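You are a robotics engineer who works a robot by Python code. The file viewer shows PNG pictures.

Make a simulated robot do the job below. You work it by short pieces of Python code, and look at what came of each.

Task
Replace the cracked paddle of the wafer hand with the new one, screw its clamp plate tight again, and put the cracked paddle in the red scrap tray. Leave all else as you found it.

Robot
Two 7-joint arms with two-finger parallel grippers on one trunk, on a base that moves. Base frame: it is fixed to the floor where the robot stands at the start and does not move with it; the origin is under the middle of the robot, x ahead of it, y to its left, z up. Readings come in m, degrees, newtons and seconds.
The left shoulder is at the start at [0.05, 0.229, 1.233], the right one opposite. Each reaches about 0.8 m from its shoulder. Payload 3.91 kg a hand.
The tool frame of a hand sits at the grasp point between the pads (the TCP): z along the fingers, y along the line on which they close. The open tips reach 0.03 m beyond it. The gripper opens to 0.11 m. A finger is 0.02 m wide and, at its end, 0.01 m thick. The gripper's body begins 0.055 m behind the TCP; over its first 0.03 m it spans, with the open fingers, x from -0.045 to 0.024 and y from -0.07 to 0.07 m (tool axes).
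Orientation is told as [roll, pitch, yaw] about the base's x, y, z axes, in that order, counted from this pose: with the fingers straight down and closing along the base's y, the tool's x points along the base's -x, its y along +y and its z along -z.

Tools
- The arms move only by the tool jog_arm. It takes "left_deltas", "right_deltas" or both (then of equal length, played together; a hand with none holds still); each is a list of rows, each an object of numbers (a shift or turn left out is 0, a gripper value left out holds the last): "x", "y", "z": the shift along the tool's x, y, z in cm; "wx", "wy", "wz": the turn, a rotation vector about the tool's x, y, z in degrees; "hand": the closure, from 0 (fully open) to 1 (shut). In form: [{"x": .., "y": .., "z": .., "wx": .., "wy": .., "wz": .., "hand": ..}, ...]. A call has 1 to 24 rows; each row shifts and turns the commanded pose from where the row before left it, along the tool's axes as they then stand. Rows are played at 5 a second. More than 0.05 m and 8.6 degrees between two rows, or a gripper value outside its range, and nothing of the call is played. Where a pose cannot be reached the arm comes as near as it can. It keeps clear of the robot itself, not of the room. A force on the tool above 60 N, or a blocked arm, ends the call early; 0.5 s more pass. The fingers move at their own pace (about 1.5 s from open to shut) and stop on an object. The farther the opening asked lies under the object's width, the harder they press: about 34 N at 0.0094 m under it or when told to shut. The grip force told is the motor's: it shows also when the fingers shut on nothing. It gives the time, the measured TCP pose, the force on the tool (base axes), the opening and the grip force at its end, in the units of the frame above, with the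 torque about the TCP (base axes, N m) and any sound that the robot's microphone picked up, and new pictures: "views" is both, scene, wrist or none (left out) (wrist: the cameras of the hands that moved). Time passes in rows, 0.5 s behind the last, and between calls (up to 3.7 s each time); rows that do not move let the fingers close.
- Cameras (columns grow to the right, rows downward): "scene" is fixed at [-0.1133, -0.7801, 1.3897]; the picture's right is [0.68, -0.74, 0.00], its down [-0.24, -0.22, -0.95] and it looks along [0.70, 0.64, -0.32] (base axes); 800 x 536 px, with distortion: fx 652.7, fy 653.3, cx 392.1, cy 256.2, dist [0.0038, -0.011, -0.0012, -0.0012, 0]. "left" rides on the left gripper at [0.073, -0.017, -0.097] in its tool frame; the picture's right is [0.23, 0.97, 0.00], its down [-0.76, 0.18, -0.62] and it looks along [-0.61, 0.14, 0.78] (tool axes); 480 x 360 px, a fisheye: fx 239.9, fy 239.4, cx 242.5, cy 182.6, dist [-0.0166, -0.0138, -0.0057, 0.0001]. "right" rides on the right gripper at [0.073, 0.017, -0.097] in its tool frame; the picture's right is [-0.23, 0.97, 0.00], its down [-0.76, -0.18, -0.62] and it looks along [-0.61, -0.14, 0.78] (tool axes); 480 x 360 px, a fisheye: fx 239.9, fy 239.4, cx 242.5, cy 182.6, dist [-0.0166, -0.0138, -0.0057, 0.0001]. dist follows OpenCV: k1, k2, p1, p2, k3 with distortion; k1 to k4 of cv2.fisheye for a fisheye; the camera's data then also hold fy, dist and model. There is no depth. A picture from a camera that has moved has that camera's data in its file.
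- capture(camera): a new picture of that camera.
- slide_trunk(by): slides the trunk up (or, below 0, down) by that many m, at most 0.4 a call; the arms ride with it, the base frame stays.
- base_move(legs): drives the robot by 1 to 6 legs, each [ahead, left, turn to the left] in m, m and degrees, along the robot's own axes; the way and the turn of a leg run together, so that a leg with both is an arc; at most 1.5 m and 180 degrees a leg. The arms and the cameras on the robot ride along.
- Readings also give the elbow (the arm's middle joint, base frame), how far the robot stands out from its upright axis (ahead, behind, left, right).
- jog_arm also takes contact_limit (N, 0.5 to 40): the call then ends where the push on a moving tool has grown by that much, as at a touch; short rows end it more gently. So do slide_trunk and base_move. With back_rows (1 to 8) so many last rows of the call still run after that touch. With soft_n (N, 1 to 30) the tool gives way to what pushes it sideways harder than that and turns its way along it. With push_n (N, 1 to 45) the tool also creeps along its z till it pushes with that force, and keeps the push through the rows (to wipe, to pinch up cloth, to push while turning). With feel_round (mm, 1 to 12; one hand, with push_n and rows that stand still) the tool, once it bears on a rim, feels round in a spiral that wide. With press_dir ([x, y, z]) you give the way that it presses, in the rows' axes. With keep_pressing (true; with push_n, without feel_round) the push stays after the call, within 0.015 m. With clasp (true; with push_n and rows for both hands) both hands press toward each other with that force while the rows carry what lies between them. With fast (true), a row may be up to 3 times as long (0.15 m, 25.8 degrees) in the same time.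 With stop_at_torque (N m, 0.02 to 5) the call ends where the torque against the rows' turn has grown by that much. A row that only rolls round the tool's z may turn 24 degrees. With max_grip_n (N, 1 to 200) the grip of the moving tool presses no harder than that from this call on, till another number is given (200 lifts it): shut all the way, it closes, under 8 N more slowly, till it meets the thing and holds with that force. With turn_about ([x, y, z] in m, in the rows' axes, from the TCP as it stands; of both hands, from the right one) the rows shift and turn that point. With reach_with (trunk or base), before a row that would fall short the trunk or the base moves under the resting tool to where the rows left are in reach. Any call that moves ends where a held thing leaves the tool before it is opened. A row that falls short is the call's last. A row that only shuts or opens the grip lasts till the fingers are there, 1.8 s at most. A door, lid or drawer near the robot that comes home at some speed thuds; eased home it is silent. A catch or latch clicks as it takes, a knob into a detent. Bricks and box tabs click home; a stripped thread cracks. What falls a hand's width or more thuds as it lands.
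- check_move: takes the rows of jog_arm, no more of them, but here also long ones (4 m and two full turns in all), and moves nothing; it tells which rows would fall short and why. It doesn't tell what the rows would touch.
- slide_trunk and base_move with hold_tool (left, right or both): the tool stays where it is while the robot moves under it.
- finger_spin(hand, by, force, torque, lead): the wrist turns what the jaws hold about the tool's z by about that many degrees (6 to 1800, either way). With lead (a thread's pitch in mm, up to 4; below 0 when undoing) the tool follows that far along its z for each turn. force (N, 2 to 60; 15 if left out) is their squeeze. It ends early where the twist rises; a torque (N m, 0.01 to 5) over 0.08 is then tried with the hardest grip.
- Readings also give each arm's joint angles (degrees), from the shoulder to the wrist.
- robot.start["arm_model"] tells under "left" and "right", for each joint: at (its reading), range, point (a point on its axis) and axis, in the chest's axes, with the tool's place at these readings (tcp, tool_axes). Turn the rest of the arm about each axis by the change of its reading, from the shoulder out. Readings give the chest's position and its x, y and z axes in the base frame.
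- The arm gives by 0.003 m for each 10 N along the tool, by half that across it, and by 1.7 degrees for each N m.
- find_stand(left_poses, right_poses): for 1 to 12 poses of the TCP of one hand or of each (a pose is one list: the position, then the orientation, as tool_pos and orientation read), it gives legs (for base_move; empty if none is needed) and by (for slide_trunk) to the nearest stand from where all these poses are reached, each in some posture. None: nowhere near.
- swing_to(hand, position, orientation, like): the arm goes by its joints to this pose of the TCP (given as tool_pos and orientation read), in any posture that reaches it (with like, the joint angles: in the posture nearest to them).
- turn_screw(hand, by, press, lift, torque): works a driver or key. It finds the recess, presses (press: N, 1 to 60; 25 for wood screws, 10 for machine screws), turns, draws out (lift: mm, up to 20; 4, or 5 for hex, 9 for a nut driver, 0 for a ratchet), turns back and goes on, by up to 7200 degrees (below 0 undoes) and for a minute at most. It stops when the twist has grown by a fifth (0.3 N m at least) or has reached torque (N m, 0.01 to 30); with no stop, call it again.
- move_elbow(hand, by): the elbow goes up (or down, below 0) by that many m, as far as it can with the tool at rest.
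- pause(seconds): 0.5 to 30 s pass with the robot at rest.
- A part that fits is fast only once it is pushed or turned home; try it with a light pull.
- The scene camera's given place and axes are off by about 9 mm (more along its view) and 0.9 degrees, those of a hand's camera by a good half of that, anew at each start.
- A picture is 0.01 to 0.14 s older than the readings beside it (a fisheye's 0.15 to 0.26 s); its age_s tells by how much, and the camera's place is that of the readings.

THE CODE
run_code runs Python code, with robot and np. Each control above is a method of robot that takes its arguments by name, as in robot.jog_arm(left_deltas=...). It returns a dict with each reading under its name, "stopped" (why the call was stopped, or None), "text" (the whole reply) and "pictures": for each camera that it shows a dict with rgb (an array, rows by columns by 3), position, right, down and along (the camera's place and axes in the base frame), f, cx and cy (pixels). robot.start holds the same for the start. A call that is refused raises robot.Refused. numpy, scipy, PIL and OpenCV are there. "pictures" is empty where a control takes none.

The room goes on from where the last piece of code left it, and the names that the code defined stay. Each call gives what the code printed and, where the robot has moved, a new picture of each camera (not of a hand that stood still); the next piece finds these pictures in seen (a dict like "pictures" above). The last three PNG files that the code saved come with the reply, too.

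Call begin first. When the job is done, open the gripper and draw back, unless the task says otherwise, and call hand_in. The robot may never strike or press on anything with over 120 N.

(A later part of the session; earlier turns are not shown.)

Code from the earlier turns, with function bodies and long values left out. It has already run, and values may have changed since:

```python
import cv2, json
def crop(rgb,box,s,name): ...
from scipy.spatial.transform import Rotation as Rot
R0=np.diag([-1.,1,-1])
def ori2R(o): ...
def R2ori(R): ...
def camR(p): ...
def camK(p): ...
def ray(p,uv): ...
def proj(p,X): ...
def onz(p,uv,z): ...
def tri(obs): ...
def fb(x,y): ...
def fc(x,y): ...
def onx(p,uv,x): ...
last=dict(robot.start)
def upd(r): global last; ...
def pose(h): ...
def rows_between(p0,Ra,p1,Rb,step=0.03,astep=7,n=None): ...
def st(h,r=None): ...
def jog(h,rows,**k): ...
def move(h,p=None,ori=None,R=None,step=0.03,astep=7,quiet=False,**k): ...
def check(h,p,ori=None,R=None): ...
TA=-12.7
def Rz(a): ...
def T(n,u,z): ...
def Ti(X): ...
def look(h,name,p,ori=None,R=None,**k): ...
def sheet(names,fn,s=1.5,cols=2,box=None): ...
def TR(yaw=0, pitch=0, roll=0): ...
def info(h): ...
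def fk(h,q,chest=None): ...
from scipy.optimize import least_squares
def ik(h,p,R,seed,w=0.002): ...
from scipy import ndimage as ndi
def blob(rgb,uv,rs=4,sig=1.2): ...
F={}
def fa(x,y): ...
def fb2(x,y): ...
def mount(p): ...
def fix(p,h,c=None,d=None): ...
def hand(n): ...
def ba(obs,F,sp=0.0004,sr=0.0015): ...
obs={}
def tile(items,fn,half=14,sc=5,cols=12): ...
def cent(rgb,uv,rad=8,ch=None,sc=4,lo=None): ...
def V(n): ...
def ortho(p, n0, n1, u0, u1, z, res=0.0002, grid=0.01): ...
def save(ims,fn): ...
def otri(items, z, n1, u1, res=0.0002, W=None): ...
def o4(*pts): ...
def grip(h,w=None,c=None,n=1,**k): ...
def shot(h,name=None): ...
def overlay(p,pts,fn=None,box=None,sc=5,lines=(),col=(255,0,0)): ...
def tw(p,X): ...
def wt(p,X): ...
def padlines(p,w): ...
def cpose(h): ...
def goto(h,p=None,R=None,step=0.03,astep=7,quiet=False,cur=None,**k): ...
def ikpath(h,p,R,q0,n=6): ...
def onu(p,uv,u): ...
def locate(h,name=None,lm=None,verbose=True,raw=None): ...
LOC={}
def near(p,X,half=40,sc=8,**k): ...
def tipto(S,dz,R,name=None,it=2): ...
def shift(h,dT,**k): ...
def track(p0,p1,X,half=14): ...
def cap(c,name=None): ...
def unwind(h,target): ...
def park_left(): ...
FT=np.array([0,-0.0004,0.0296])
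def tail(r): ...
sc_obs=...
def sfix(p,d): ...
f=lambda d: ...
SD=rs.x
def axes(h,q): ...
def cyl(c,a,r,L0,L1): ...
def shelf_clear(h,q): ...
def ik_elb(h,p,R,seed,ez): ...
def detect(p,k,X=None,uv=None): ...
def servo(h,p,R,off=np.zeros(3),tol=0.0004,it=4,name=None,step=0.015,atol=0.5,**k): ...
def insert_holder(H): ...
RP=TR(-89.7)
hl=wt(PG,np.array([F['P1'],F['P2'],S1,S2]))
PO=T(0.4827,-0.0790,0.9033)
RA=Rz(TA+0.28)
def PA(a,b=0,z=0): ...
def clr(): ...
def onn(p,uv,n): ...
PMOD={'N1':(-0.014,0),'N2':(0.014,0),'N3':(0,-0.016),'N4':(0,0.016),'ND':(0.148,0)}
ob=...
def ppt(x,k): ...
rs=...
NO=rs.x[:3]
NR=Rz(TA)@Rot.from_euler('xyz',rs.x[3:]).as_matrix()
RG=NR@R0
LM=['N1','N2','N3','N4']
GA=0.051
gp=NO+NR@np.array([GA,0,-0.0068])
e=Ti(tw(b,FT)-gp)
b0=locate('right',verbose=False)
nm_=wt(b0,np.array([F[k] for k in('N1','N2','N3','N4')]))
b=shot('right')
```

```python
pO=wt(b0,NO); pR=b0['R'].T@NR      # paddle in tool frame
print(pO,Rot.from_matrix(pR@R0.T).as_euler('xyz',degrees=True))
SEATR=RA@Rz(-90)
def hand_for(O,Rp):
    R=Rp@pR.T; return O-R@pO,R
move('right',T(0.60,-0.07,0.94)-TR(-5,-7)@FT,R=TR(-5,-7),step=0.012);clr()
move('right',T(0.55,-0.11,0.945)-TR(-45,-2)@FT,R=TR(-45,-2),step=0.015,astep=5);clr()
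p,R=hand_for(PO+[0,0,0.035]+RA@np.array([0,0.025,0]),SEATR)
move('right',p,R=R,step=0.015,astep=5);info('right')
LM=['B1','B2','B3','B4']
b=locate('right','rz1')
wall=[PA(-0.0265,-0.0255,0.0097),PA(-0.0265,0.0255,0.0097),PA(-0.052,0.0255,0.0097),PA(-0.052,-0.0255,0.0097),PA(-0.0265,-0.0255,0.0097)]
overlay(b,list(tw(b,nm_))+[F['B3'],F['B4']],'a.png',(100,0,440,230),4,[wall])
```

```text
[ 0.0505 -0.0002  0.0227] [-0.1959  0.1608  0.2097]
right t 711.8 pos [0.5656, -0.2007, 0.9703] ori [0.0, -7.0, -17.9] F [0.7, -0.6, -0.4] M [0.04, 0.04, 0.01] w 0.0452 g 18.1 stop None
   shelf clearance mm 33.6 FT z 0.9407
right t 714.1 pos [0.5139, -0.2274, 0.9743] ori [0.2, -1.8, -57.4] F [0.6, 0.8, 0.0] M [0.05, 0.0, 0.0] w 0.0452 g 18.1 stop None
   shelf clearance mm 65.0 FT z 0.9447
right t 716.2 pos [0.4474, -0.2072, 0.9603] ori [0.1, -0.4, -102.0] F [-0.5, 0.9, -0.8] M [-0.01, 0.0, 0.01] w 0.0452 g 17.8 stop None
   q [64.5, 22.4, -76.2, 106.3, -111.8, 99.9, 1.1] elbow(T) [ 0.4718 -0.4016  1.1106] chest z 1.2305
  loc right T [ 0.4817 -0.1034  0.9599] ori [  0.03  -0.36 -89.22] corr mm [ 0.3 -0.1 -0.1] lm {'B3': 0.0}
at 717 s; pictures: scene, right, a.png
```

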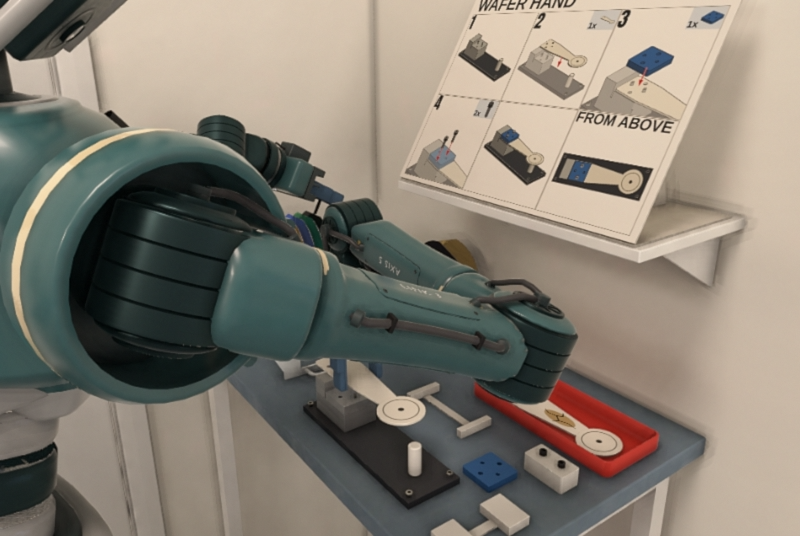

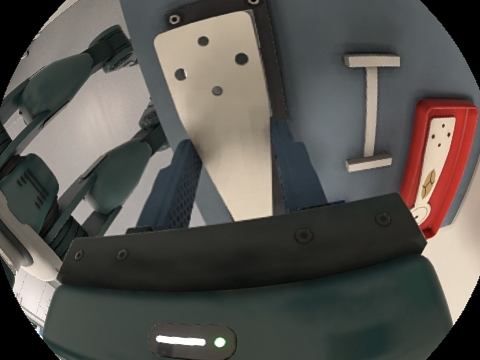

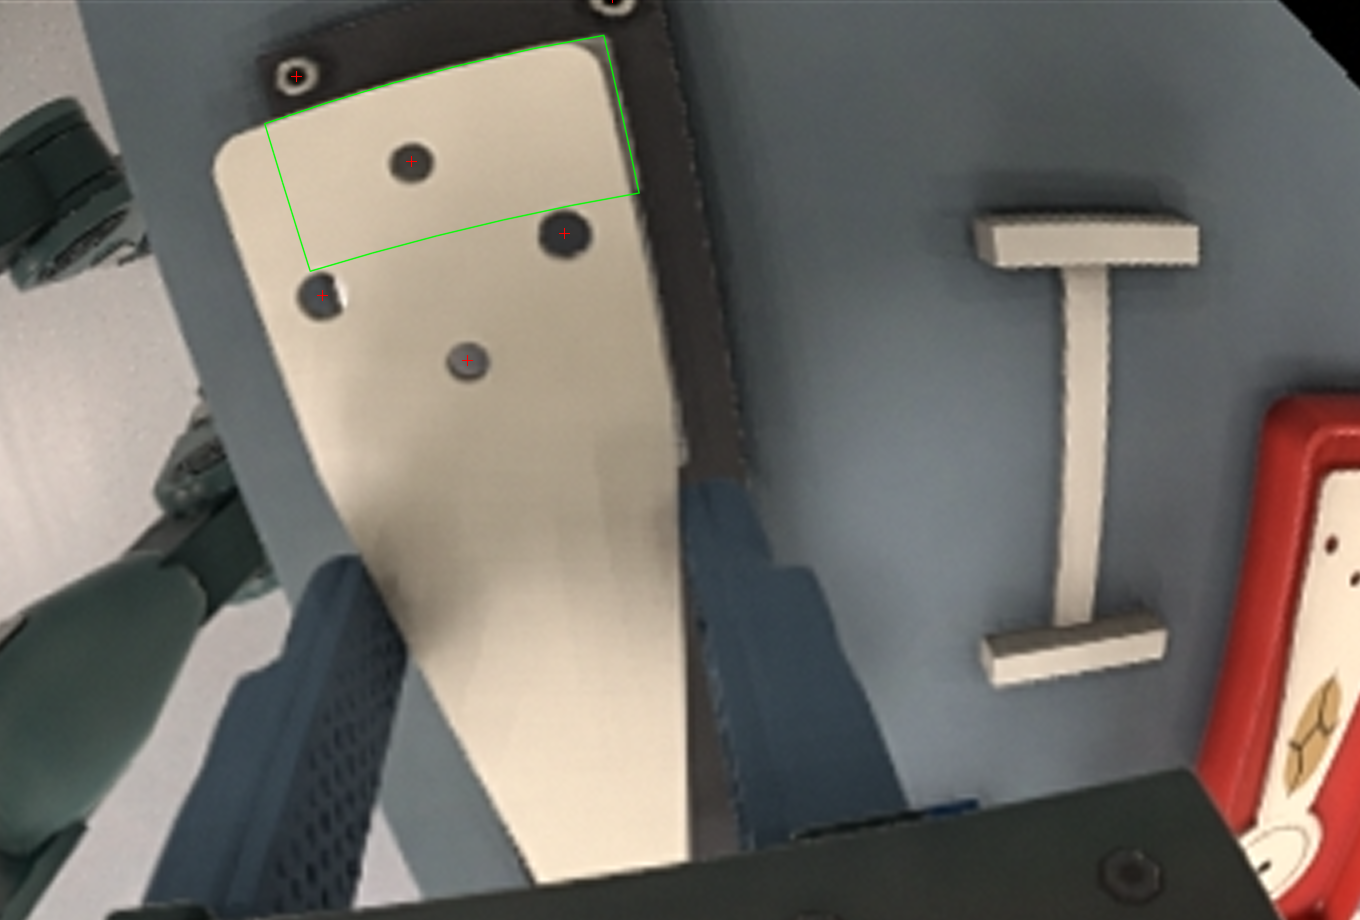

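```python
def opatch(p,X,hn,hu,res=0.0002):
    ns=np.arange(-hn,hn+1e-9,res);us=np.arange(-hu,hu+1e-9,res);U,N=np.meshgrid(us,ns)
    W=X+np.stack([N,U,0*N],-1).reshape(-1,3)@Rz(TA).T
    uv=proj(p,W).reshape(len(ns),len(us),2).astype(np.float32)
    ok=(uv[...,0]>0)&(uv[...,0]<479)&(uv[...,1]>0)&(uv[...,1]<359)
    return cv2.remap(p['rgb'].astype(np.float32).mean(2),uv[...,0],uv[...,1],cv2.INTER_CUBIC,borderMode=cv2.BORDER_REPLICATE),ok
def gmag(g):
    g=np.log(g+15); return np.hypot(ndi.gaussian_filter(g,2.5,order=(0,1)),ndi.gaussian_filter(g,2.5,order=(1,0))).astype(np.float32)
def pmatch(ref,p,X,hn,hu,sr=0.003,res=0.0002,grad=False):
    t,ok=opatch(ref,X,hn,hu,res); g,ok2=opatch(p,X,hn+sr,hu+sr,res)
    if ok.mean()<0.97 or ok2.mean()<0.85: return None,0
    if grad: t,g=gmag(t),gmag(g)
    m=cv2.matchTemplate(g,t,cv2.TM_CCOEFF_NORMED); iy,ix=np.unravel_index(m.argmax(),m.shape)
    if iy in(0,m.shape[0]-1) or ix in(0,m.shape[1]-1): return None,0
    sub=lambda a,b,c:0.5*(a-c)/(a-2*b+c)
    dy=iy+sub(m[iy-1,ix],m[iy,ix],m[iy+1,ix])-(m.shape[0]-1)/2;dx=ix+sub(m[iy,ix-1],m[iy,ix],m[iy,ix+1])-(m.shape[1]-1)/2
    return proj(p,X+T(dy*res,dx*res,0)),m.max()
PATCH={'wallN':(LOC['pad_grip'],PA(-0.0295,-0.0265,0.0097),0.005,0.0042),
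 'barRn':(LOC['pad_grip'],T(0.587,-0.194,0.862),0.008,0.011),'barRf':(LOC['pad_grip'],T(0.637,-0.194,0.862),0.008,0.011),
 'barLn':(LOC['pad_grip'],T(0.587,-0.084,0.862),0.007,0.010)}
def locate2(h,name=None,verbose=True,raw=None,patches=None):
    raw=cap(h,name) if raw is None else raw
    p=fix(raw,h); d0=np.r_[0.4*(raw['tcp']-p['tcp']),0.4*Rot.from_matrix(raw['R']@p['R'].T).as_rotvec()]
    p=fix(raw,h,None,d0); o={};sc_={}
    for k in LM:
        c=detect(p,k)
        if c is not None and np.linalg.norm(c-proj(p,F[k]))<4: o[k]=(F[k],c)
    for k,(ref,X,hn,hu) in (patches or PATCH).items():
        c,v=pmatch(ref,p,X,hn,hu)
        if c is not None and v>0.8: o[k]=(X,c);sc_[k]=round(float(v),2)
    d=d0
    while o:
        ks=list(o)
        def f(d):
            q=fix(raw,h,None,d)
            return np.r_[((proj(q,[o[k][0] for k in ks]).reshape(-1,2)-np.array([o[k][1] for k in ks]))/0.25).ravel(),(d-d0)/np.array([.0007]*3+[.002]*3)]
        d=least_squares(f,d0,loss='soft_l1',x_scale=1e-3).x
        e=np.linalg.norm(f(d)[:-6].reshape(-1,2),axis=1)*0.25
        if e.max()<0.9: break
        o.pop(ks[e.argmax()]); d=d0
    q=fix(raw,h,None,d); q['obs']=o
    if name: LOC[name]=q
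    if verbose: print('  loc2 corr',np.round((d-d0)[:3]*1000,1),{k:(round(float(np.linalg.norm(proj(q,o[k][0])-o[k][1])),1),sc_.get(k)) for k in o})
    return q
def pad_err(b):
    e=RA.T@(tw(b,pO)-PO); ea=RA.T@Rot.from_matrix(b['R']@pR@SEATR.T).as_rotvec(degrees=True)
    print('  paddle origin off (n,u,z) mm',np.round(e*1000,2),'deg',np.round(ea,2)); return e,ea
b=locate2('right');pad_err(b)
p,R=hand_for(PO+[0,0,0.016],SEATR)
goto('right',p,R,step=0.008,cur=(b['tcp'],b['R']),quiet=True,contact_limit=3);st('right')
b=locate2('right','rz2');pad_err(b)
pins=[PA(-0.014,0,0.005),PA(0.014,0,0.005)]
overlay(b,pins,'a.png',(130,0,290,130),8,[wall])
```

```text
loc2 corr [ 0.1 -0.1 -0.3] {'B3': (0.1, None), 'barRn': (0.0, 0.97), 'barRf': (0.1, 0.99), 'barLn': (0.2, 0.97)}
  paddle origin off (n,u,z) mm [-1.75 25.85 33.35] deg [-0.2  -0.22  0.27]
right t 718.7 pos [0.443, -0.2334, 0.9414] ori [0.0, -0.4, -102.4] F [0.1, 0.1, -0.1] M [-0.01, 0.02, 0.01] w 0.0452 g 17.7 stop None
  loc2 corr [-0.6 -0.3 -0.4] {'wallN': (0.1, 0.99), 'barRn': (0.1, 0.98), 'barRf': (0.1, 0.99), 'barLn': (0.1, 0.99)}
  paddle origin off (n,u,z) mm [ 0.09 -1.03 15.09] deg [-0.18 -0.21 -0.21]
at 719 s; pictures: scene, right, a.png
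```

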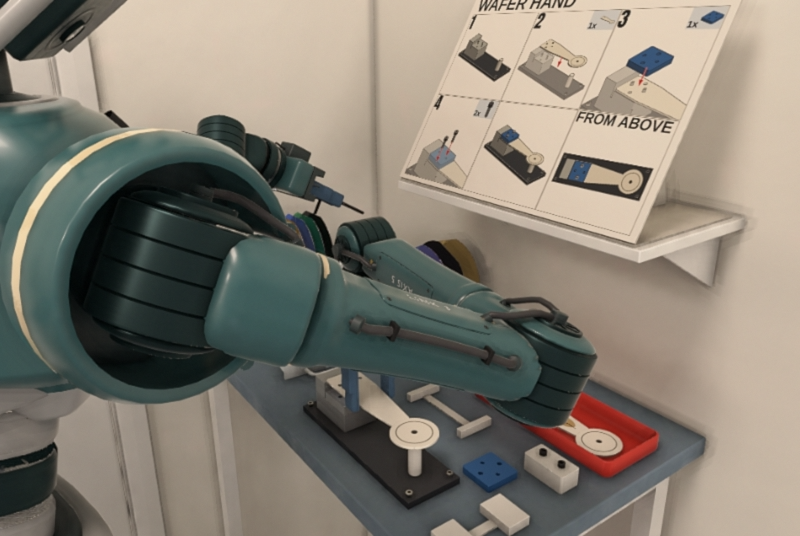

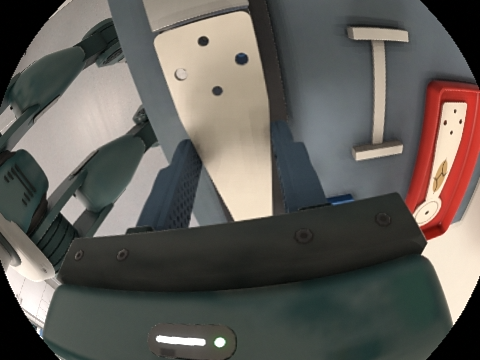

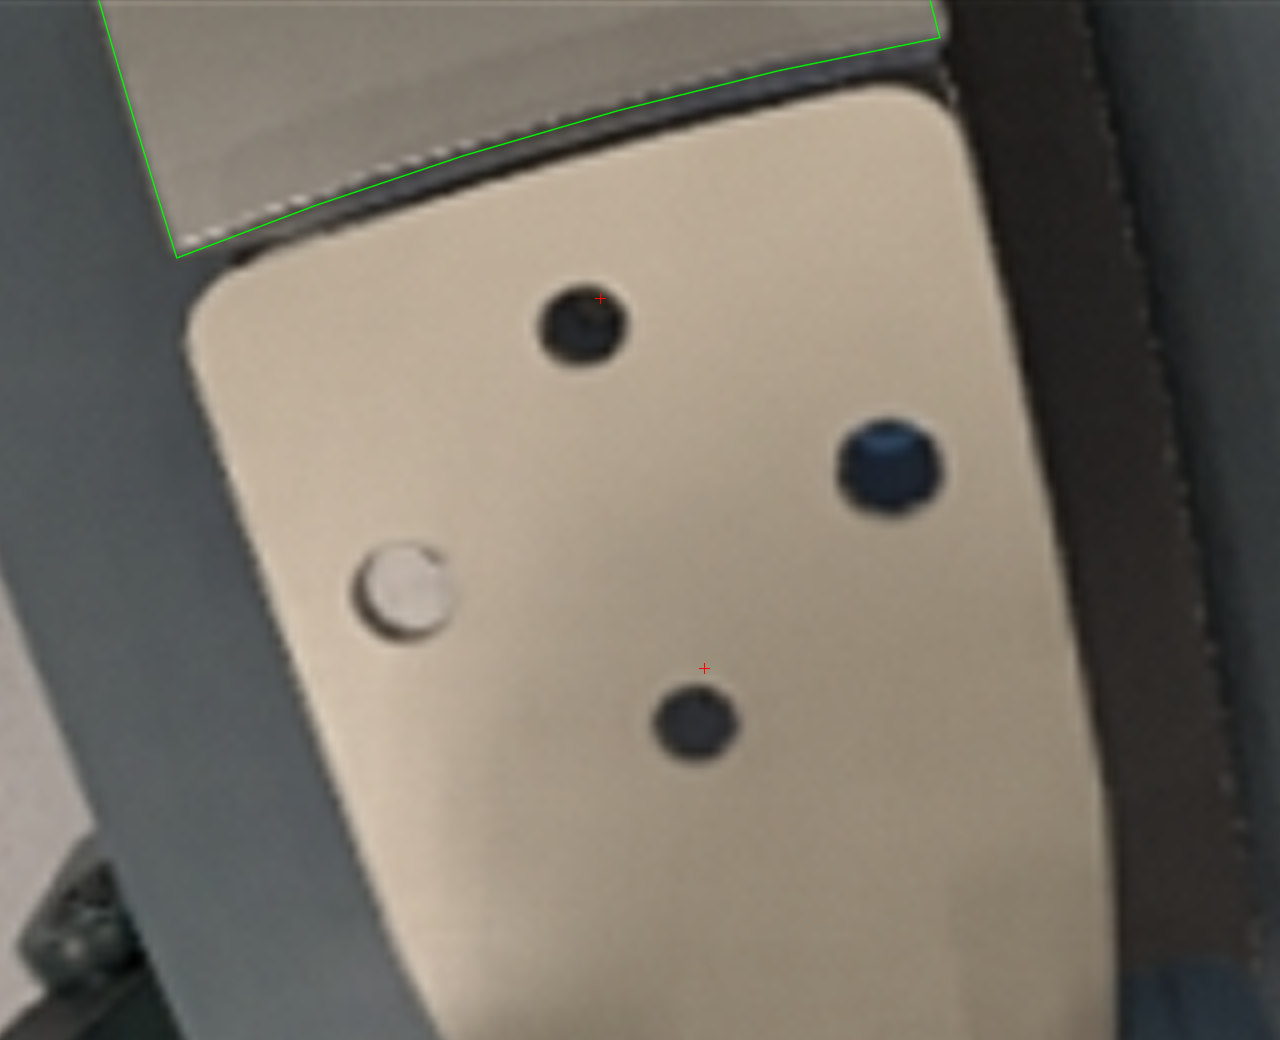

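```python
e,ea=pad_err(b)
shift('right',(-e[0],-e[1]*0.9,0.0108-e[2]),per=0.1,contact_limit=2.5);st('right')
for i in range(3):
    b=locate2('right');e,ea=pad_err(b)
    if np.hypot(e[0],e[1])<0.00035: break
    shift('right',(-e[0]*0.8,-e[1]*0.8,0))
st('right')
overlay(b,pins,'a.png',(130,0,290,130),8,[wall])
```

```text
paddle origin off (n,u,z) mm [ 0.09 -1.03 15.09] deg [-0.18 -0.21 -0.21]
right t 720.7 pos [0.4441, -0.2326, 0.938] ori [0.1, -0.3, -102.5] F [0.3, 0.1, -0.8] M [0.02, -0.03, 0.0] w 0.0452 g 18.0 stop None
  loc2 corr [-0.5  0.4 -0.9] {'wallN': (0.0, 0.99), 'barRn': (0.1, 0.99), 'barRf': (0.0, 0.99), 'barLn': (0.1, 0.98)}
  paddle origin off (n,u,z) mm [ 0.75 -0.02 10.67] deg [-0.25 -0.16 -0.15]
  loc2 corr [-0.6  0.3 -0.9] {'wallN': (0.1, 0.98), 'barRn': (0.1, 0.99), 'barRf': (0.0, 0.99), 'barLn': (0.1, 0.99)}
  paddle origin off (n,u,z) mm [ 0.79 -0.06 10.7 ] deg [-0.26 -0.17 -0.16]
  loc2 corr [-1.  -0.1  0.2] {'wallN': (0.1, 0.98), 'barRn': (0.1, 0.98), 'barRf': (0.2, 0.99), 'barLn': (0.2, 0.98)}
  paddle origin off (n,u,z) mm [-0.64 -0.28 11.26] deg [-0.23 -0.22 -0.18]
right t 724.0 pos [0.4429, -0.2332, 0.9363] ori [0.0, -0.4, -102.4] F [0.1, 0.3, 0.0] M [0.04, 0.0, 0.02] w 0.0452 g 17.2 stop None
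at 724 s; pictures: scene, right, a.png
```

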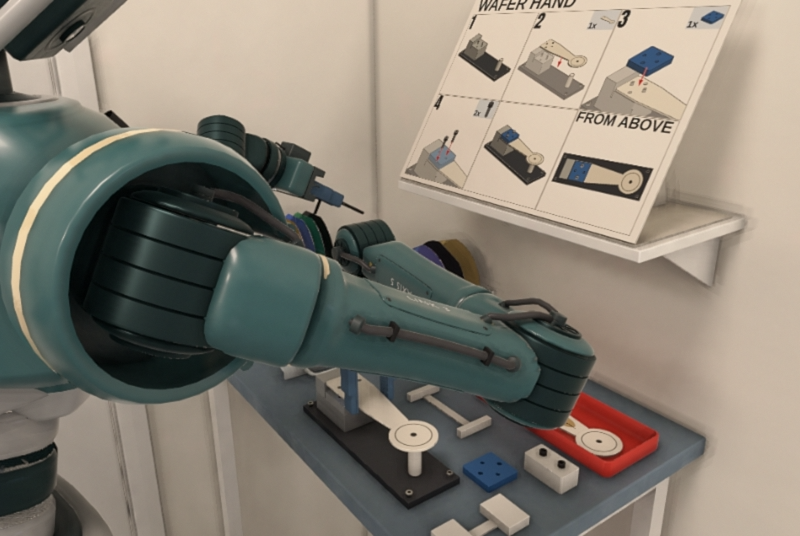

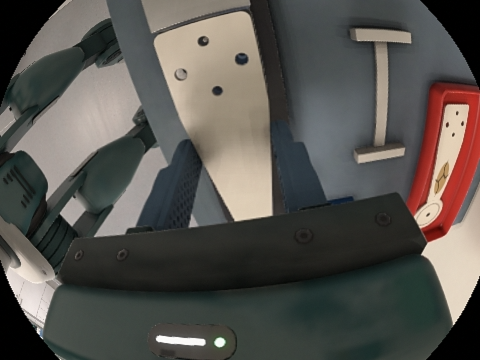

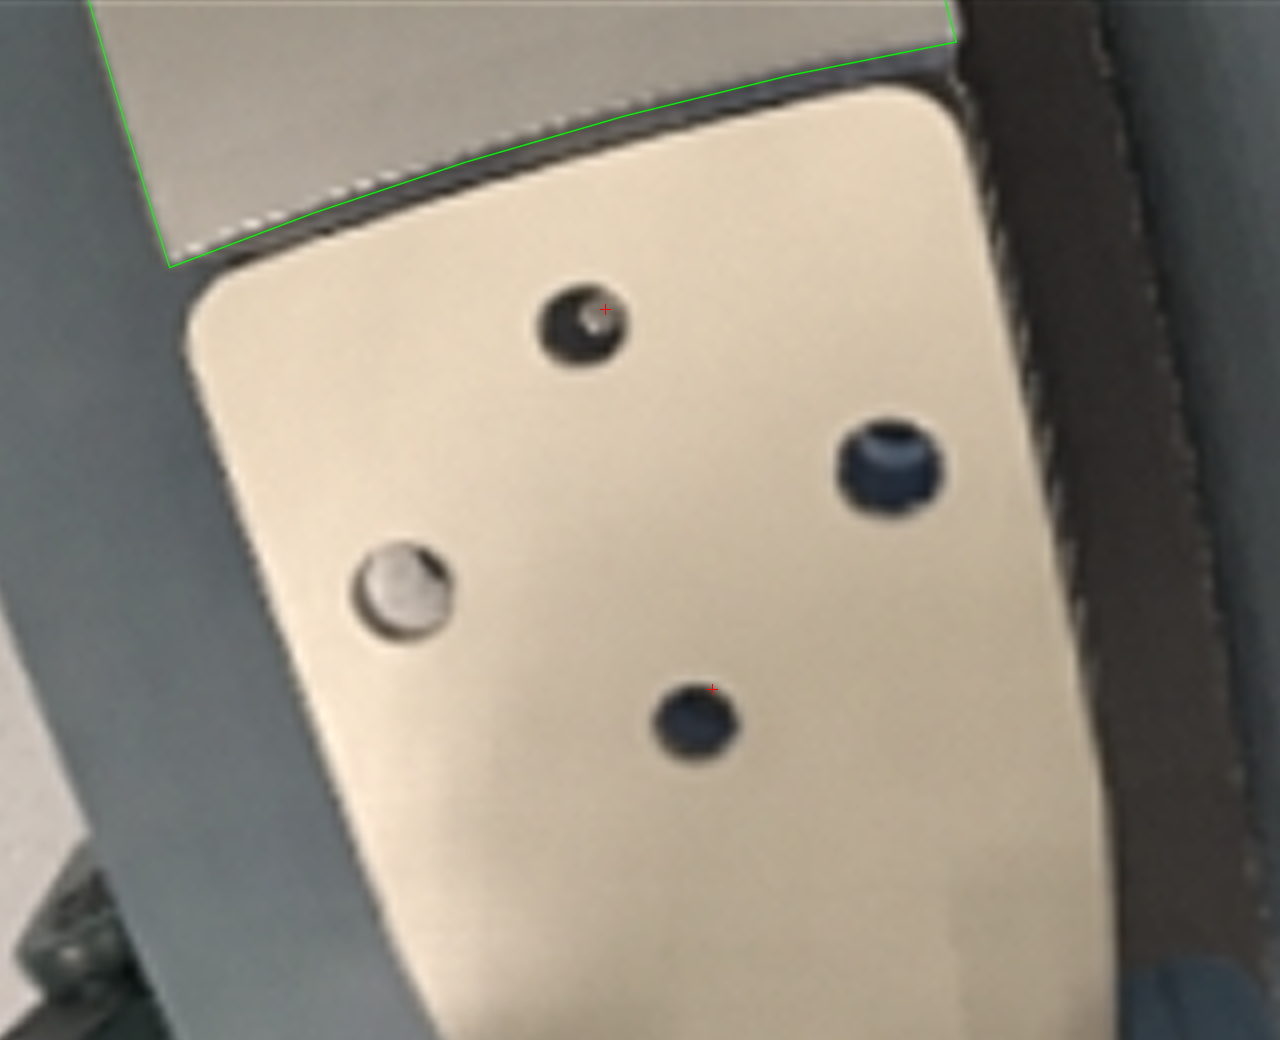

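```python
ims=[]
corr=np.zeros(2)
for dz in(0.0025,0.0025,0.0025):
    r=shift('right',(corr[0],corr[1],-dz),per=0.05,contact_limit=2.5)
    b=locate2('right',verbose=False);st('right');e,ea=pad_err(b);corr=-0.7*e[:2]
    ims.append(overlay(b,pins+list(tw(b,nm_)),None,(150,5,270,115),5))
    if r['stopped']: print(r['stopped']);break
save(ims,'a.png')
```

```text
right t 726.0 pos [0.4431, -0.2327, 0.9362] ori [0.0, -0.4, -102.4] F [-0.1, 0.4, -0.4] M [0.03, -0.02, 0.02] w 0.0452 g 17.4 stop None
  paddle origin off (n,u,z) mm [0.28 0.4  9.29] deg [-0.24 -0.22 -0.16]
right t 728.6 pos [0.4426, -0.232, 0.9342] ori [0.0, -0.4, -102.4] F [-1.5, -0.6, 0.2] M [0.01, 0.01, 0.03] w 0.0452 g 17.7 stop None
  paddle origin off (n,u,z) mm [0.14 0.32 6.74] deg [-0.2  -0.22 -0.15]
stopped in row 7 (right hand): the force on the tool changed by as much as was asked; the commanded pose now lies on the row's line, as far along as the tool got
at 729 s; pictures: scene, right, a.png
```

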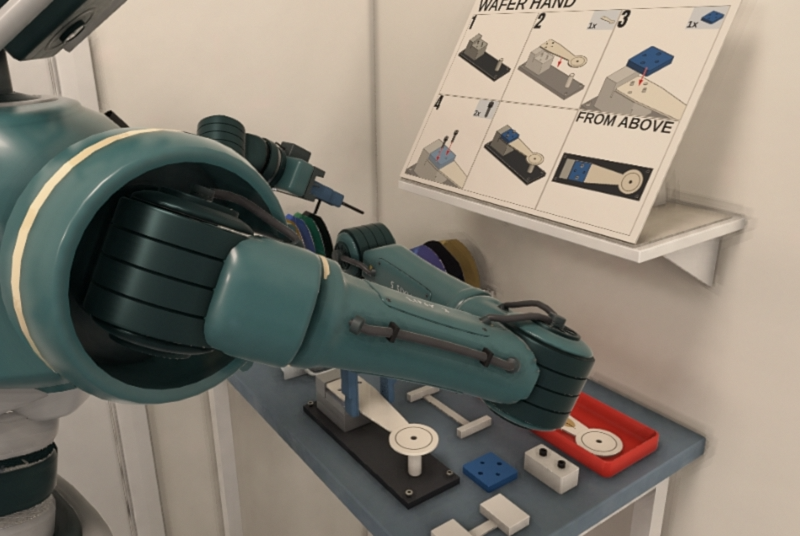

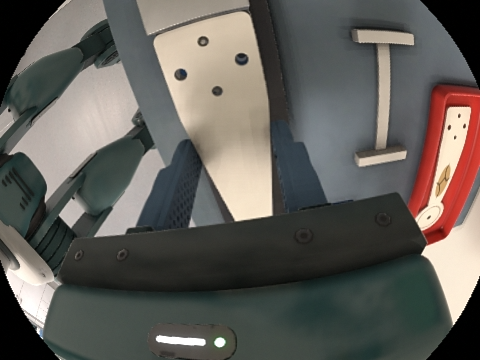

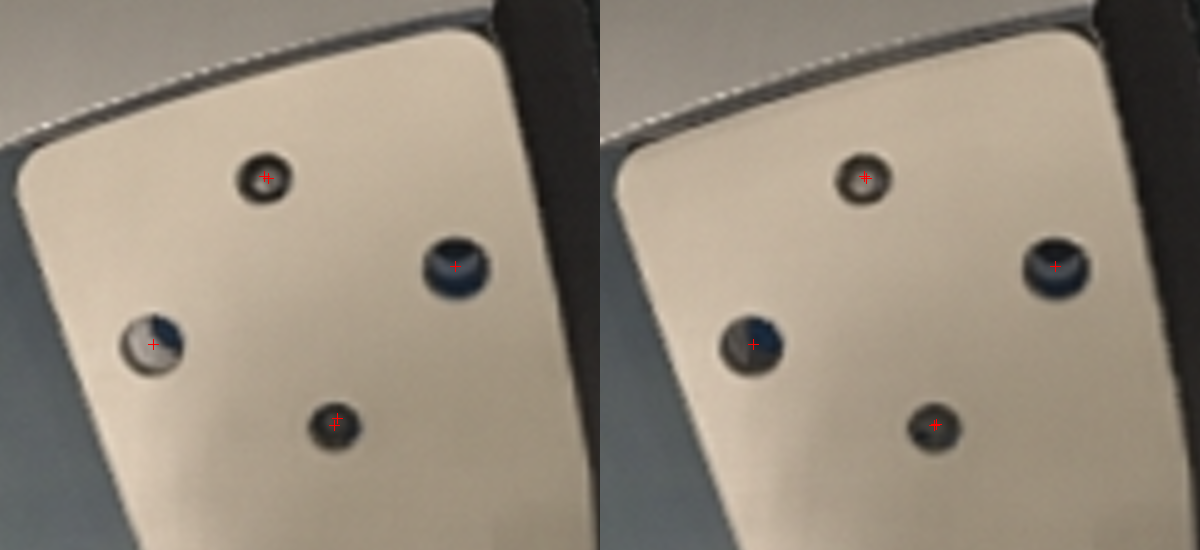

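```python
def mf(h):
    r=upd(robot.pause(seconds=1.0)); last['_paused']=last['time_s']; f=Ti(r[h+'_mean force']); print('  mean F (n,u,z)',np.round(f,2),'M',r[h+'_moment']); return f
mf('right')
ims=[];corr=np.array([-0.0003,-0.0003])
for dz in(0.002,0.002,0.002):
    r=shift('right',(corr[0],corr[1],-dz),per=0.04,contact_limit=3.5);mf('right')
    b=locate2('right',verbose=False);e,ea=pad_err(b);corr=-0.5*e[:2]
    ims.append(overlay(b,pins+list(tw(b,nm_)),None,(150,5,270,115),5))
    if r['stopped']: print(r['stopped']);break
save(ims,'a.png')
```

```text
mean F (n,u,z) [-0.25 -0.4  -0.56] M [0.0, 0.01, 0.0]
  mean F (n,u,z) [-0.02 -0.16 -0.59] M [-0.02, 0.01, 0.03]
  paddle origin off (n,u,z) mm [0.22 0.2  5.15] deg [-0.23 -0.17 -0.18]
  mean F (n,u,z) [-0.03 -0.37 -0.85] M [0.0, -0.01, -0.03]
  paddle origin off (n,u,z) mm [-0.07  0.26  3.72] deg [-0.25 -0.25 -0.18]
  mean F (n,u,z) [ 1.52 -1.64  0.6 ] M [-0.11, -0.01, -0.04]
  paddle origin off (n,u,z) mm [-0.25  0.24  1.78] deg [-0.41 -0.27 -0.24]
at 737 s; pictures: scene, right, a.png
```

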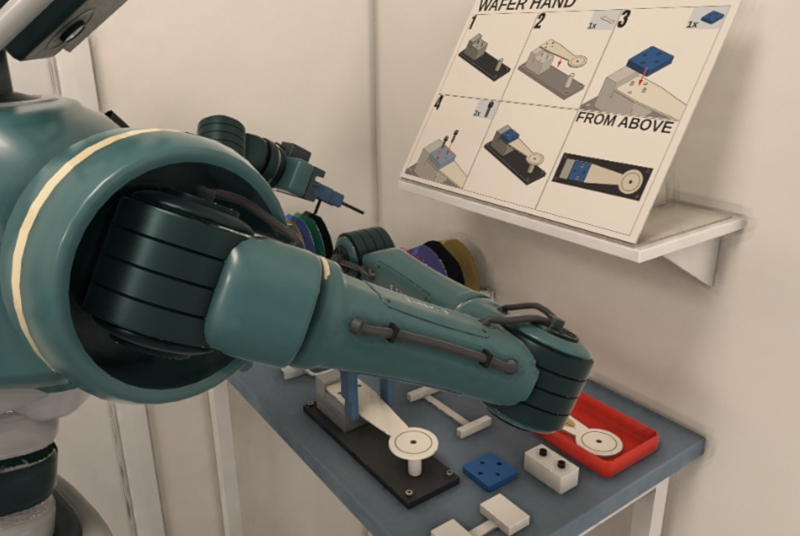

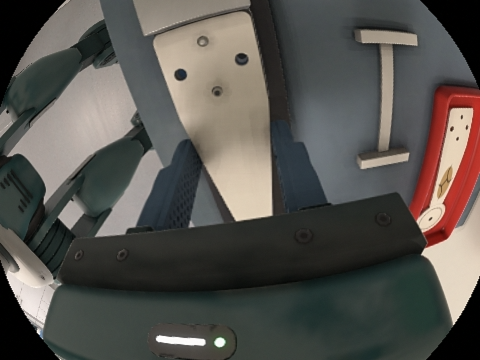

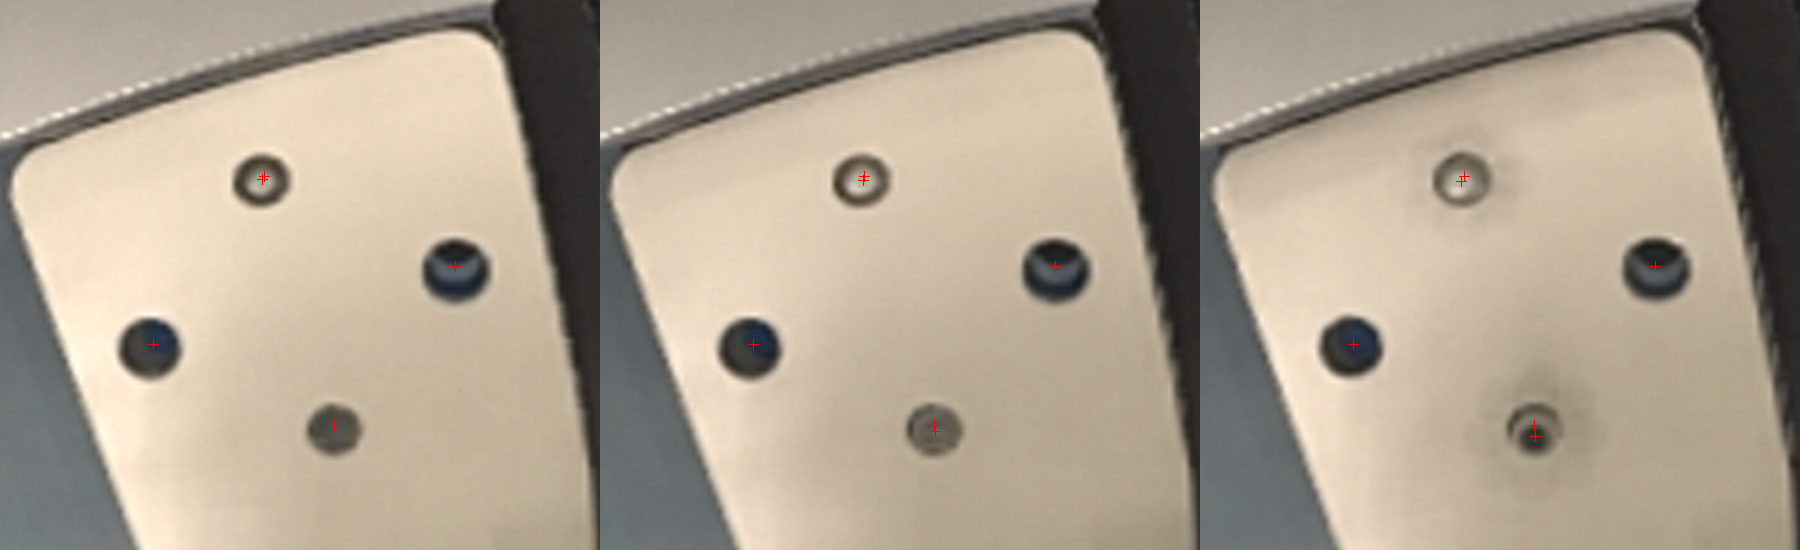

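```python
r=shift('right',(0.0001,-0.0002,-0.0015),per=0.03,contact_limit=3);mf('right');print(r['stopped'])
b=locate2('right',verbose=False);e,ea=pad_err(b)
A=overlay(b,pins+list(tw(b,nm_)),None,(150,5,270,115),6)
r=grip('right',0.058,n=2);tail(r)
b=locate2('right','newseat');B=overlay(b,[F['Hs1'],F['Hs2'],PA(-0.014),PA(0.014)],None,(150,5,270,115),6)
save([A,B],'a.png')
```

```text
mean F (n,u,z) [0.48 0.19 0.07] M [-0.07, -0.01, -0.01]
None
  paddle origin off (n,u,z) mm [-0.24  0.16 -0.02] deg [-0.35 -0.17 -0.23]
right t 740.9 pos [0.4419, -0.2326, 0.926] ori [0.0, -0.5, -102.4] F [-1.0, -0.2, 0.7] M [-0.04, -0.01, 0.0] w 0.0581 g 0.1 stop None
chest axes: [[1.0, -0.0015, 0.0], [0.0015, 1.0, 0.0], [0.0, 0.0, 1.0]]
  loc2 corr [-0.1  0.5 -0.8] {'wallN': (0.0, 0.98), 'barRn': (0.0, 0.99), 'barRf': (0.1, 0.99), 'barLn': (0.1, 0.99)}
at 742 s; pictures: scene, right, a.png
```

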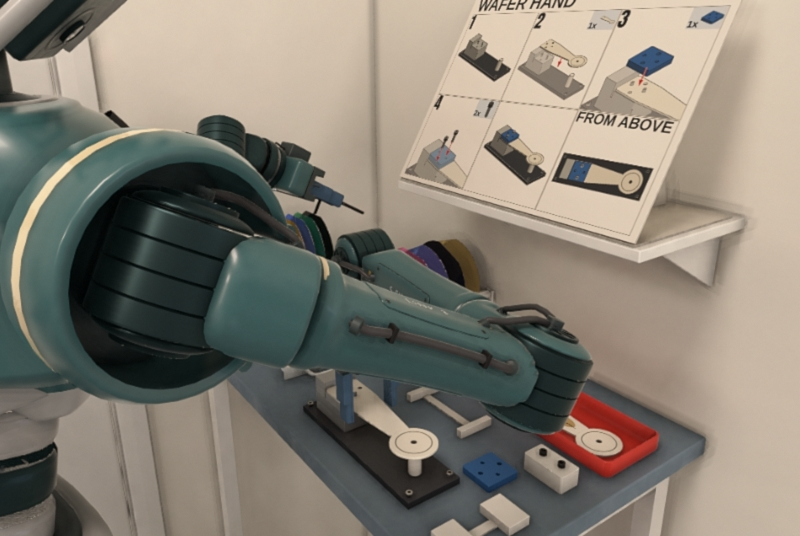

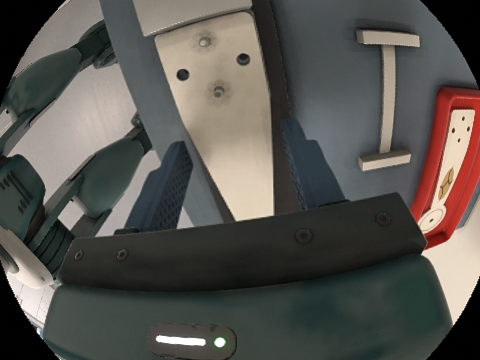

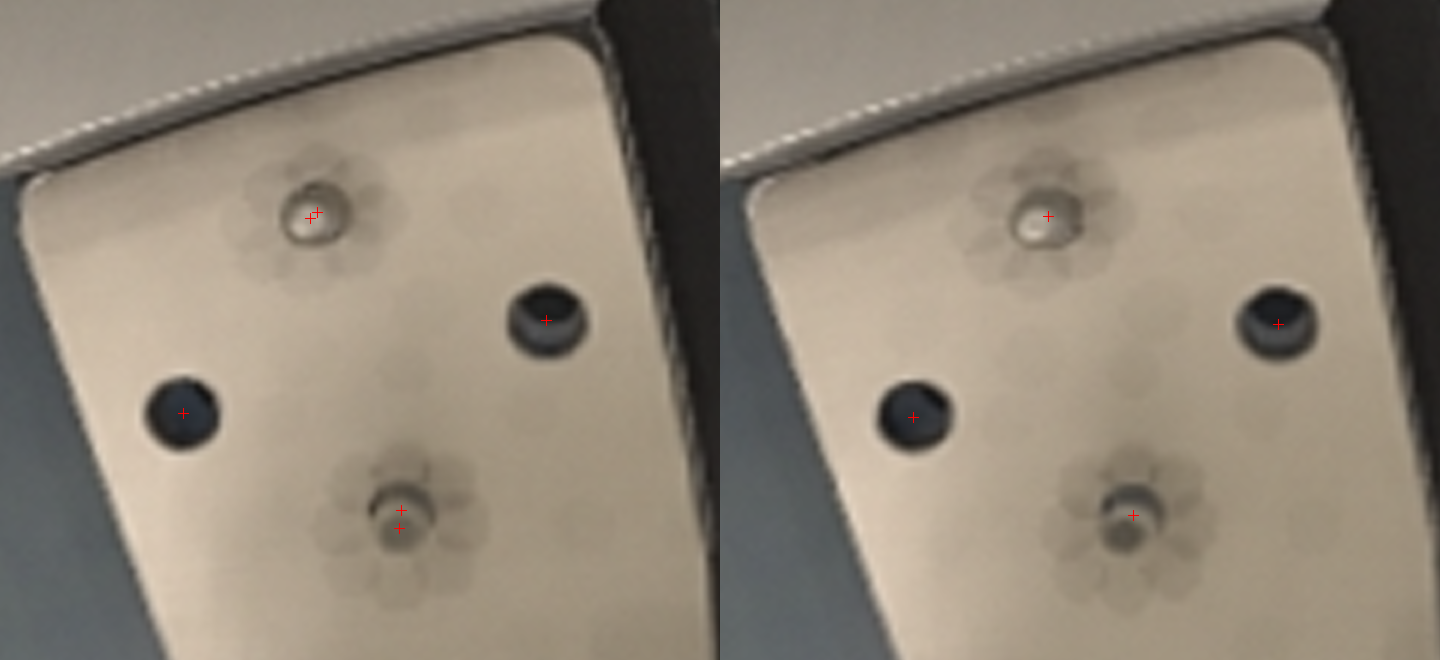

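```python
shift('right',(0,0,0.02),per=0.4);shift('right',(0,0,0.025))
LM=['B1','B2','B3','B4']
scn=sfix(cap('scene'),SD)
c,_=blob(scn['rgb'],proj(scn,F['D']),3,1.5);print('disc px now',c,'at start',sc_obs['D'])
grip('right',0.060)
move('right',T(0.565,-0.277,0.95),R=RP,step=0.02);info('right')
LM=['D','B1','B2']
b=locate('right','pl_look')
PLM={'Pa':(-0.014,0),'Pb':(0.014,0),'Qa':(0,-0.016),'Qb':(0,0.016)}
def fitplate(b,O,yaw,z=0.86,rs=8):
    o={}
    for k,(x,y) in PLM.items():
        X=O+Rz(TA+yaw)@np.array([x,y,0]); uv=proj(b,X); bb,v=blob(b['rgb'],uv,rs,2.5); c=detect(b,k,X,bb)
        if c is not None: o[k]=onz(b,c,z)
    f=lambda x:np.concatenate([(np.r_[x[:2],z]+Rz(TA+x[2])@np.r_[PLM[k],0]-o[k])[:2] for k in o])*1000
    r=least_squares(f,np.r_[O[:2],yaw]);print('plate',Ti(np.r_[r.x[:2],z])*1000,'yaw',r.x[2],'res',np.round(r.fun,2))
    return np.r_[r.x[:2],z],r.x[2]
PLO,PLY=fitplate(b,T(0.5644,-0.2776,0.86),-90)
near(b,PLO,fn='a.png',pts=[PLO+Rz(TA+PLY)@np.r_[v,0] for v in PLM.values()],half=70,sc=6)
```

```text
disc px now [413.3117 441.7383] at start [413.4287 441.7839]
right t 745.1 pos [0.4429, -0.2325, 0.9723] ori [0.0, -0.5, -102.4] F [0.3, -0.4, -0.4] M [-0.02, -0.01, -0.02] w 0.0601 g 0.0 stop None
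right t 747.4 pos [0.4878, -0.3928, 0.9497] ori [0.1, 0.1, -102.3] F [-0.4, 0.1, -0.5] M [-0.01, 0.05, 0.01] w 0.0601 g 0.0 stop None
   q [62.0, 51.0, -71.4, 107.5, -107.6, 91.4, -24.4] elbow(T) [ 0.4248 -0.541   1.1373] chest z 1.2305
  loc right T [ 0.5633 -0.2765  0.9493] ori [  0.32   0.03 -89.68] corr mm [-0.1 -0.6  0.1] lm {'D': 0.3, 'B1': 0.6, 'B2': 0.2}
plate [ 564.7246 -277.4043  860.    ] yaw -90.26052481041725 res [ 0.01  0.21  0.08 -0.05 -0.06 -0.02 -0.03 -0.14]
at 748 s; pictures: scene, right, a.png
```

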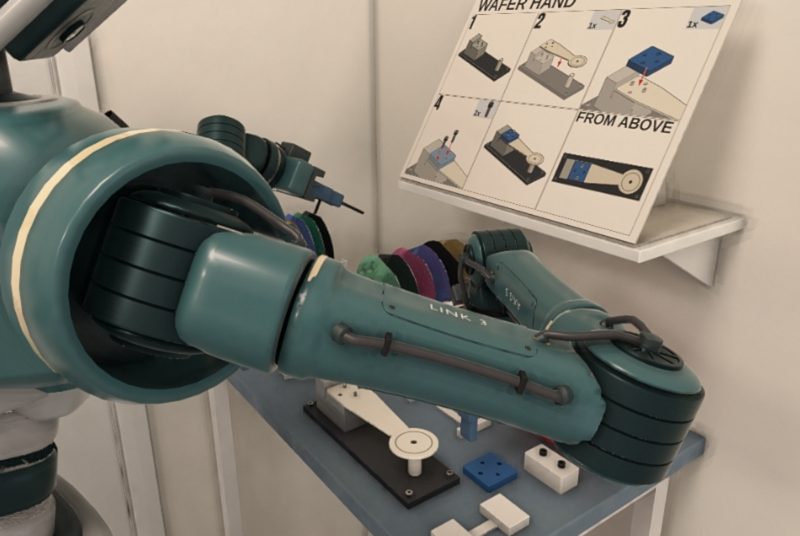

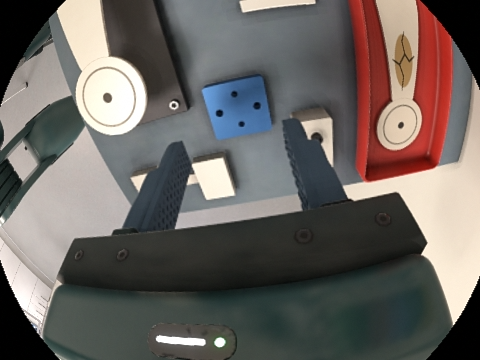

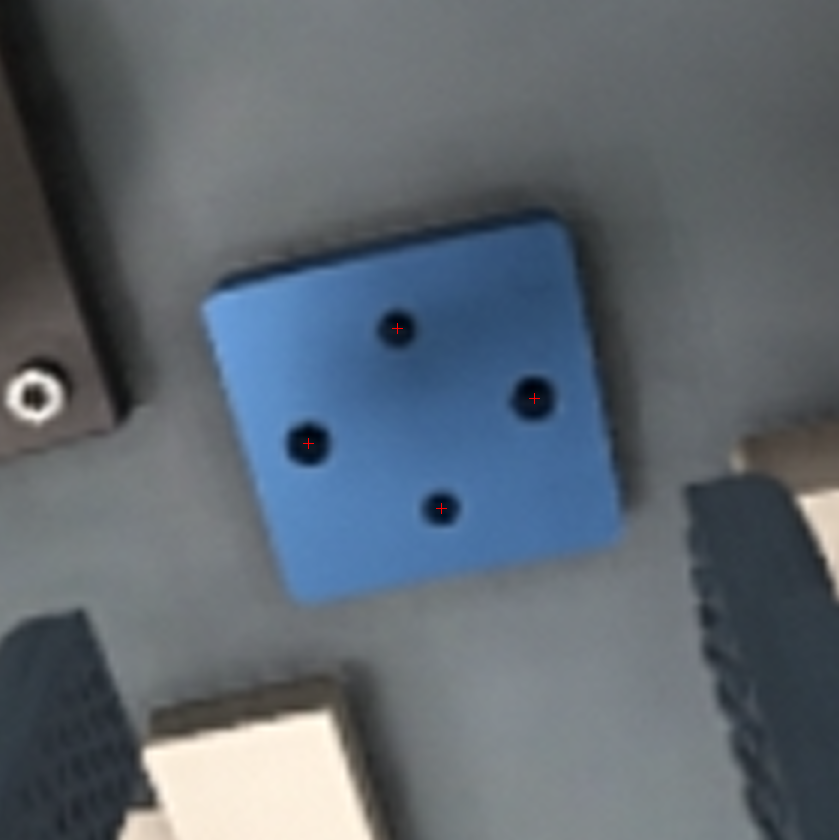

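```python
for k,v in PLM.items(): F[k]=PLO+Rz(TA+PLY)@np.r_[v,0]
LM=list(PLM)+['B2']
RPL=TR(PLY)
grip('right',0.057)
b=servo('right',PLO+T(0.0007,-0.0005,0.006),RPL,FT,tol=0.0007,it=3)
e=Ti(tw(b,FT)-PLO)
r=shift('right',(0.0007-e[0],0,-0.0068-e[2]),per=0.12,contact_limit=3);st('right')
b=locate('right');e=Ti(tw(b,FT)-PLO);print(e*1000)
near(b,PLO,fn='a.png',pts=[F[k] for k in PLM],lines=padlines(b,last['right_width']),half=90,sc=5)
```

```text
right t 748.5 pos [0.4877, -0.3928, 0.95] ori [0.0, 0.2, -102.3] F [-0.5, 0.2, -0.2] M [0.01, 0.02, -0.01] w 0.0571 g 0.1 stop None
   it 0 [-2.41  2.06 54.49] [ 0.14 -0.06  0.58] ['Pa', 'Pb', 'Qa', 'Qb', 'B2']
   it 1 [ 0.35  1.47 -1.9 ] [0.15 0.05 0.02] ['Pa', 'Pb', 'Qa', 'Qb', 'B2']
   it 2 [ 0.78 -0.97  0.44] [0.12 0.04 0.1 ] ['Pa', 'Pb', 'Qa', 'Qb', 'B2']
   it 3 [-0.13 -0.37  0.22] [0.09 0.1  0.05] ['Pa', 'Pb', 'Qa', 'Qb', 'B2']
right t 753.2 pos [0.4899, -0.3945, 0.8966] ori [-0.1, 0.1, -102.9] F [-0.1, -0.1, 0.0] M [0.04, 0.0, -0.03] w 0.0571 g 0.1 stop None
right t 755.8 pos [0.4909, -0.3963, 0.8844] ori [-0.1, 0.0, -102.9] F [-0.4, -0.3, 0.4] M [0.01, -0.01, 0.0] w 0.0571 g 0.0 stop None
  loc right T [ 0.5658 -0.2786  0.8827] ori [ -0.05   0.1  -90.21] corr mm [-0.2 -0.3 -0.9] lm {'Pa': 0.3, 'Pb': 0.1, 'Qa': 0.3, 'Qb': 0.2, 'B2': 0.1}
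[ 0.6739 -1.1279 -6.9121]
at 756 s; pictures: scene, right, a.png
```

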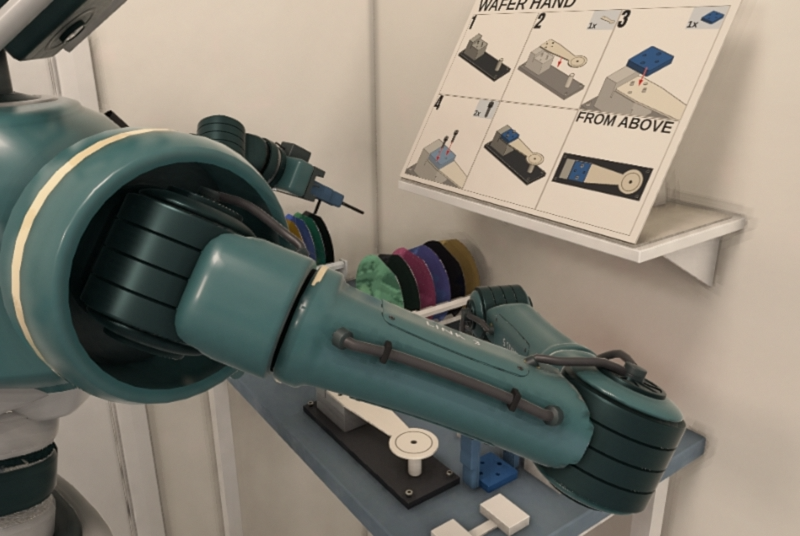

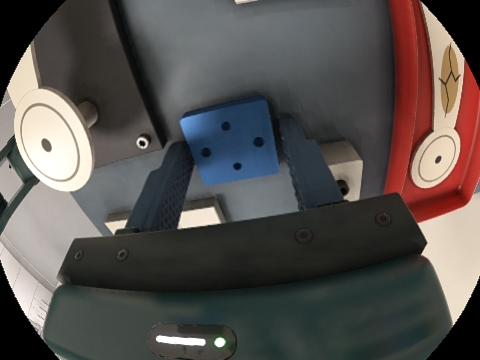

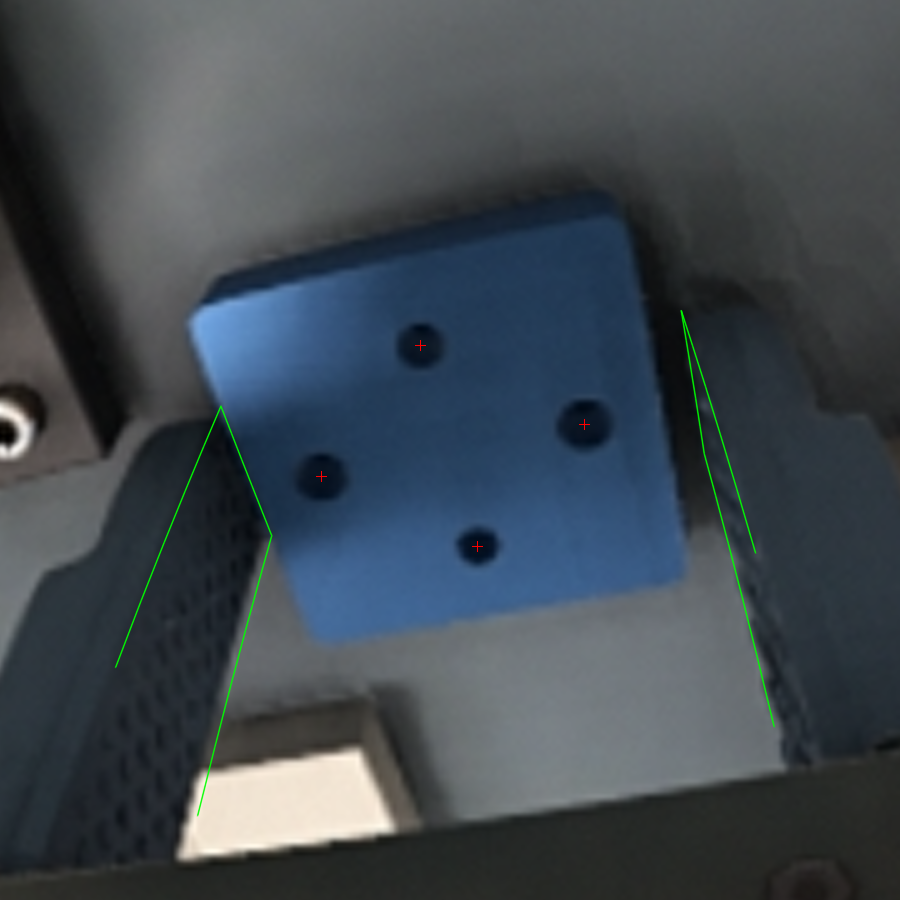

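```python
grip('right',c=1.0,n=3,max_grip_n=20)
r=shift('right',(0,0,0.01),per=0.2,contact_limit=5);shift('right',(0.003,0,0.07),per=1.5);st('right')
def inhand(b,ref):
    # ref: 4 hole positions in tool frame when the plate was gripped in its seat (P1,P2,S1,S2)
    o=[];zt=ref[:,2].mean()
    for k,X in zip(('Pb','Pa','Qa','Qb'),ref):
        Xw=tw(b,X);bb,v=blob(b['rgb'],proj(b,Xw),5,2.8);c=detect(b,k,Xw,bb)
        d=b['R'].T@ray(b,c);oc=wt(b,b['position']);o.append(oc+d*(X[2]-oc[2])/d[2])
    return np.array(o)
b=shot('right','pl_hand');hl2=inhand(b,hl);print((hl2-hl)*1000)
print(np.linalg.norm(hl2[0]-hl2[1]),np.linalg.norm(hl2[2]-hl2[3]))
dx=(hl2-hl).mean(0)
v0=(hl[0]-hl[1]),(hl[2]-hl[3]);v1=(hl2[0]-hl2[1]),(hl2[2]-hl2[3])
dyaw=np.mean([np.degrees(np.arctan2(np.cross(a,c)[2],a@c)) for a,c in zip(v0,v1)]);print(dx*1000,dyaw)
near(b,tw(b,FT),fn='a.png',pts=list(tw(b,hl2)),half=70,sc=6)
```

```text
right t 757.8 pos [0.4914, -0.3967, 0.8846] ori [-0.2, 0.1, -102.9] F [-0.3, 1.2, 0.0] M [0.02, 0.05, 0.0] w 0.0496 g 19.8 stop None
right t 760.6 pos [0.4938, -0.3968, 0.9626] ori [-0.1, 0.1, -102.9] F [-0.2, 0.1, -1.0] M [-0.02, -0.03, 0.0] w 0.0496 g 20.0 stop None
[[ 1.8134  0.059   0.    ]
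 [ 1.4996 -0.0283 -0.    ]
 [ 1.811  -0.1     0.    ]
 [ 1.3546 -0.0613 -0.    ]]
0.027684689313331033 0.03204210958135246
[ 1.6197 -0.0327  0.    ] 0.3183313106844877
at 761 s; pictures: scene, right, a.png
```

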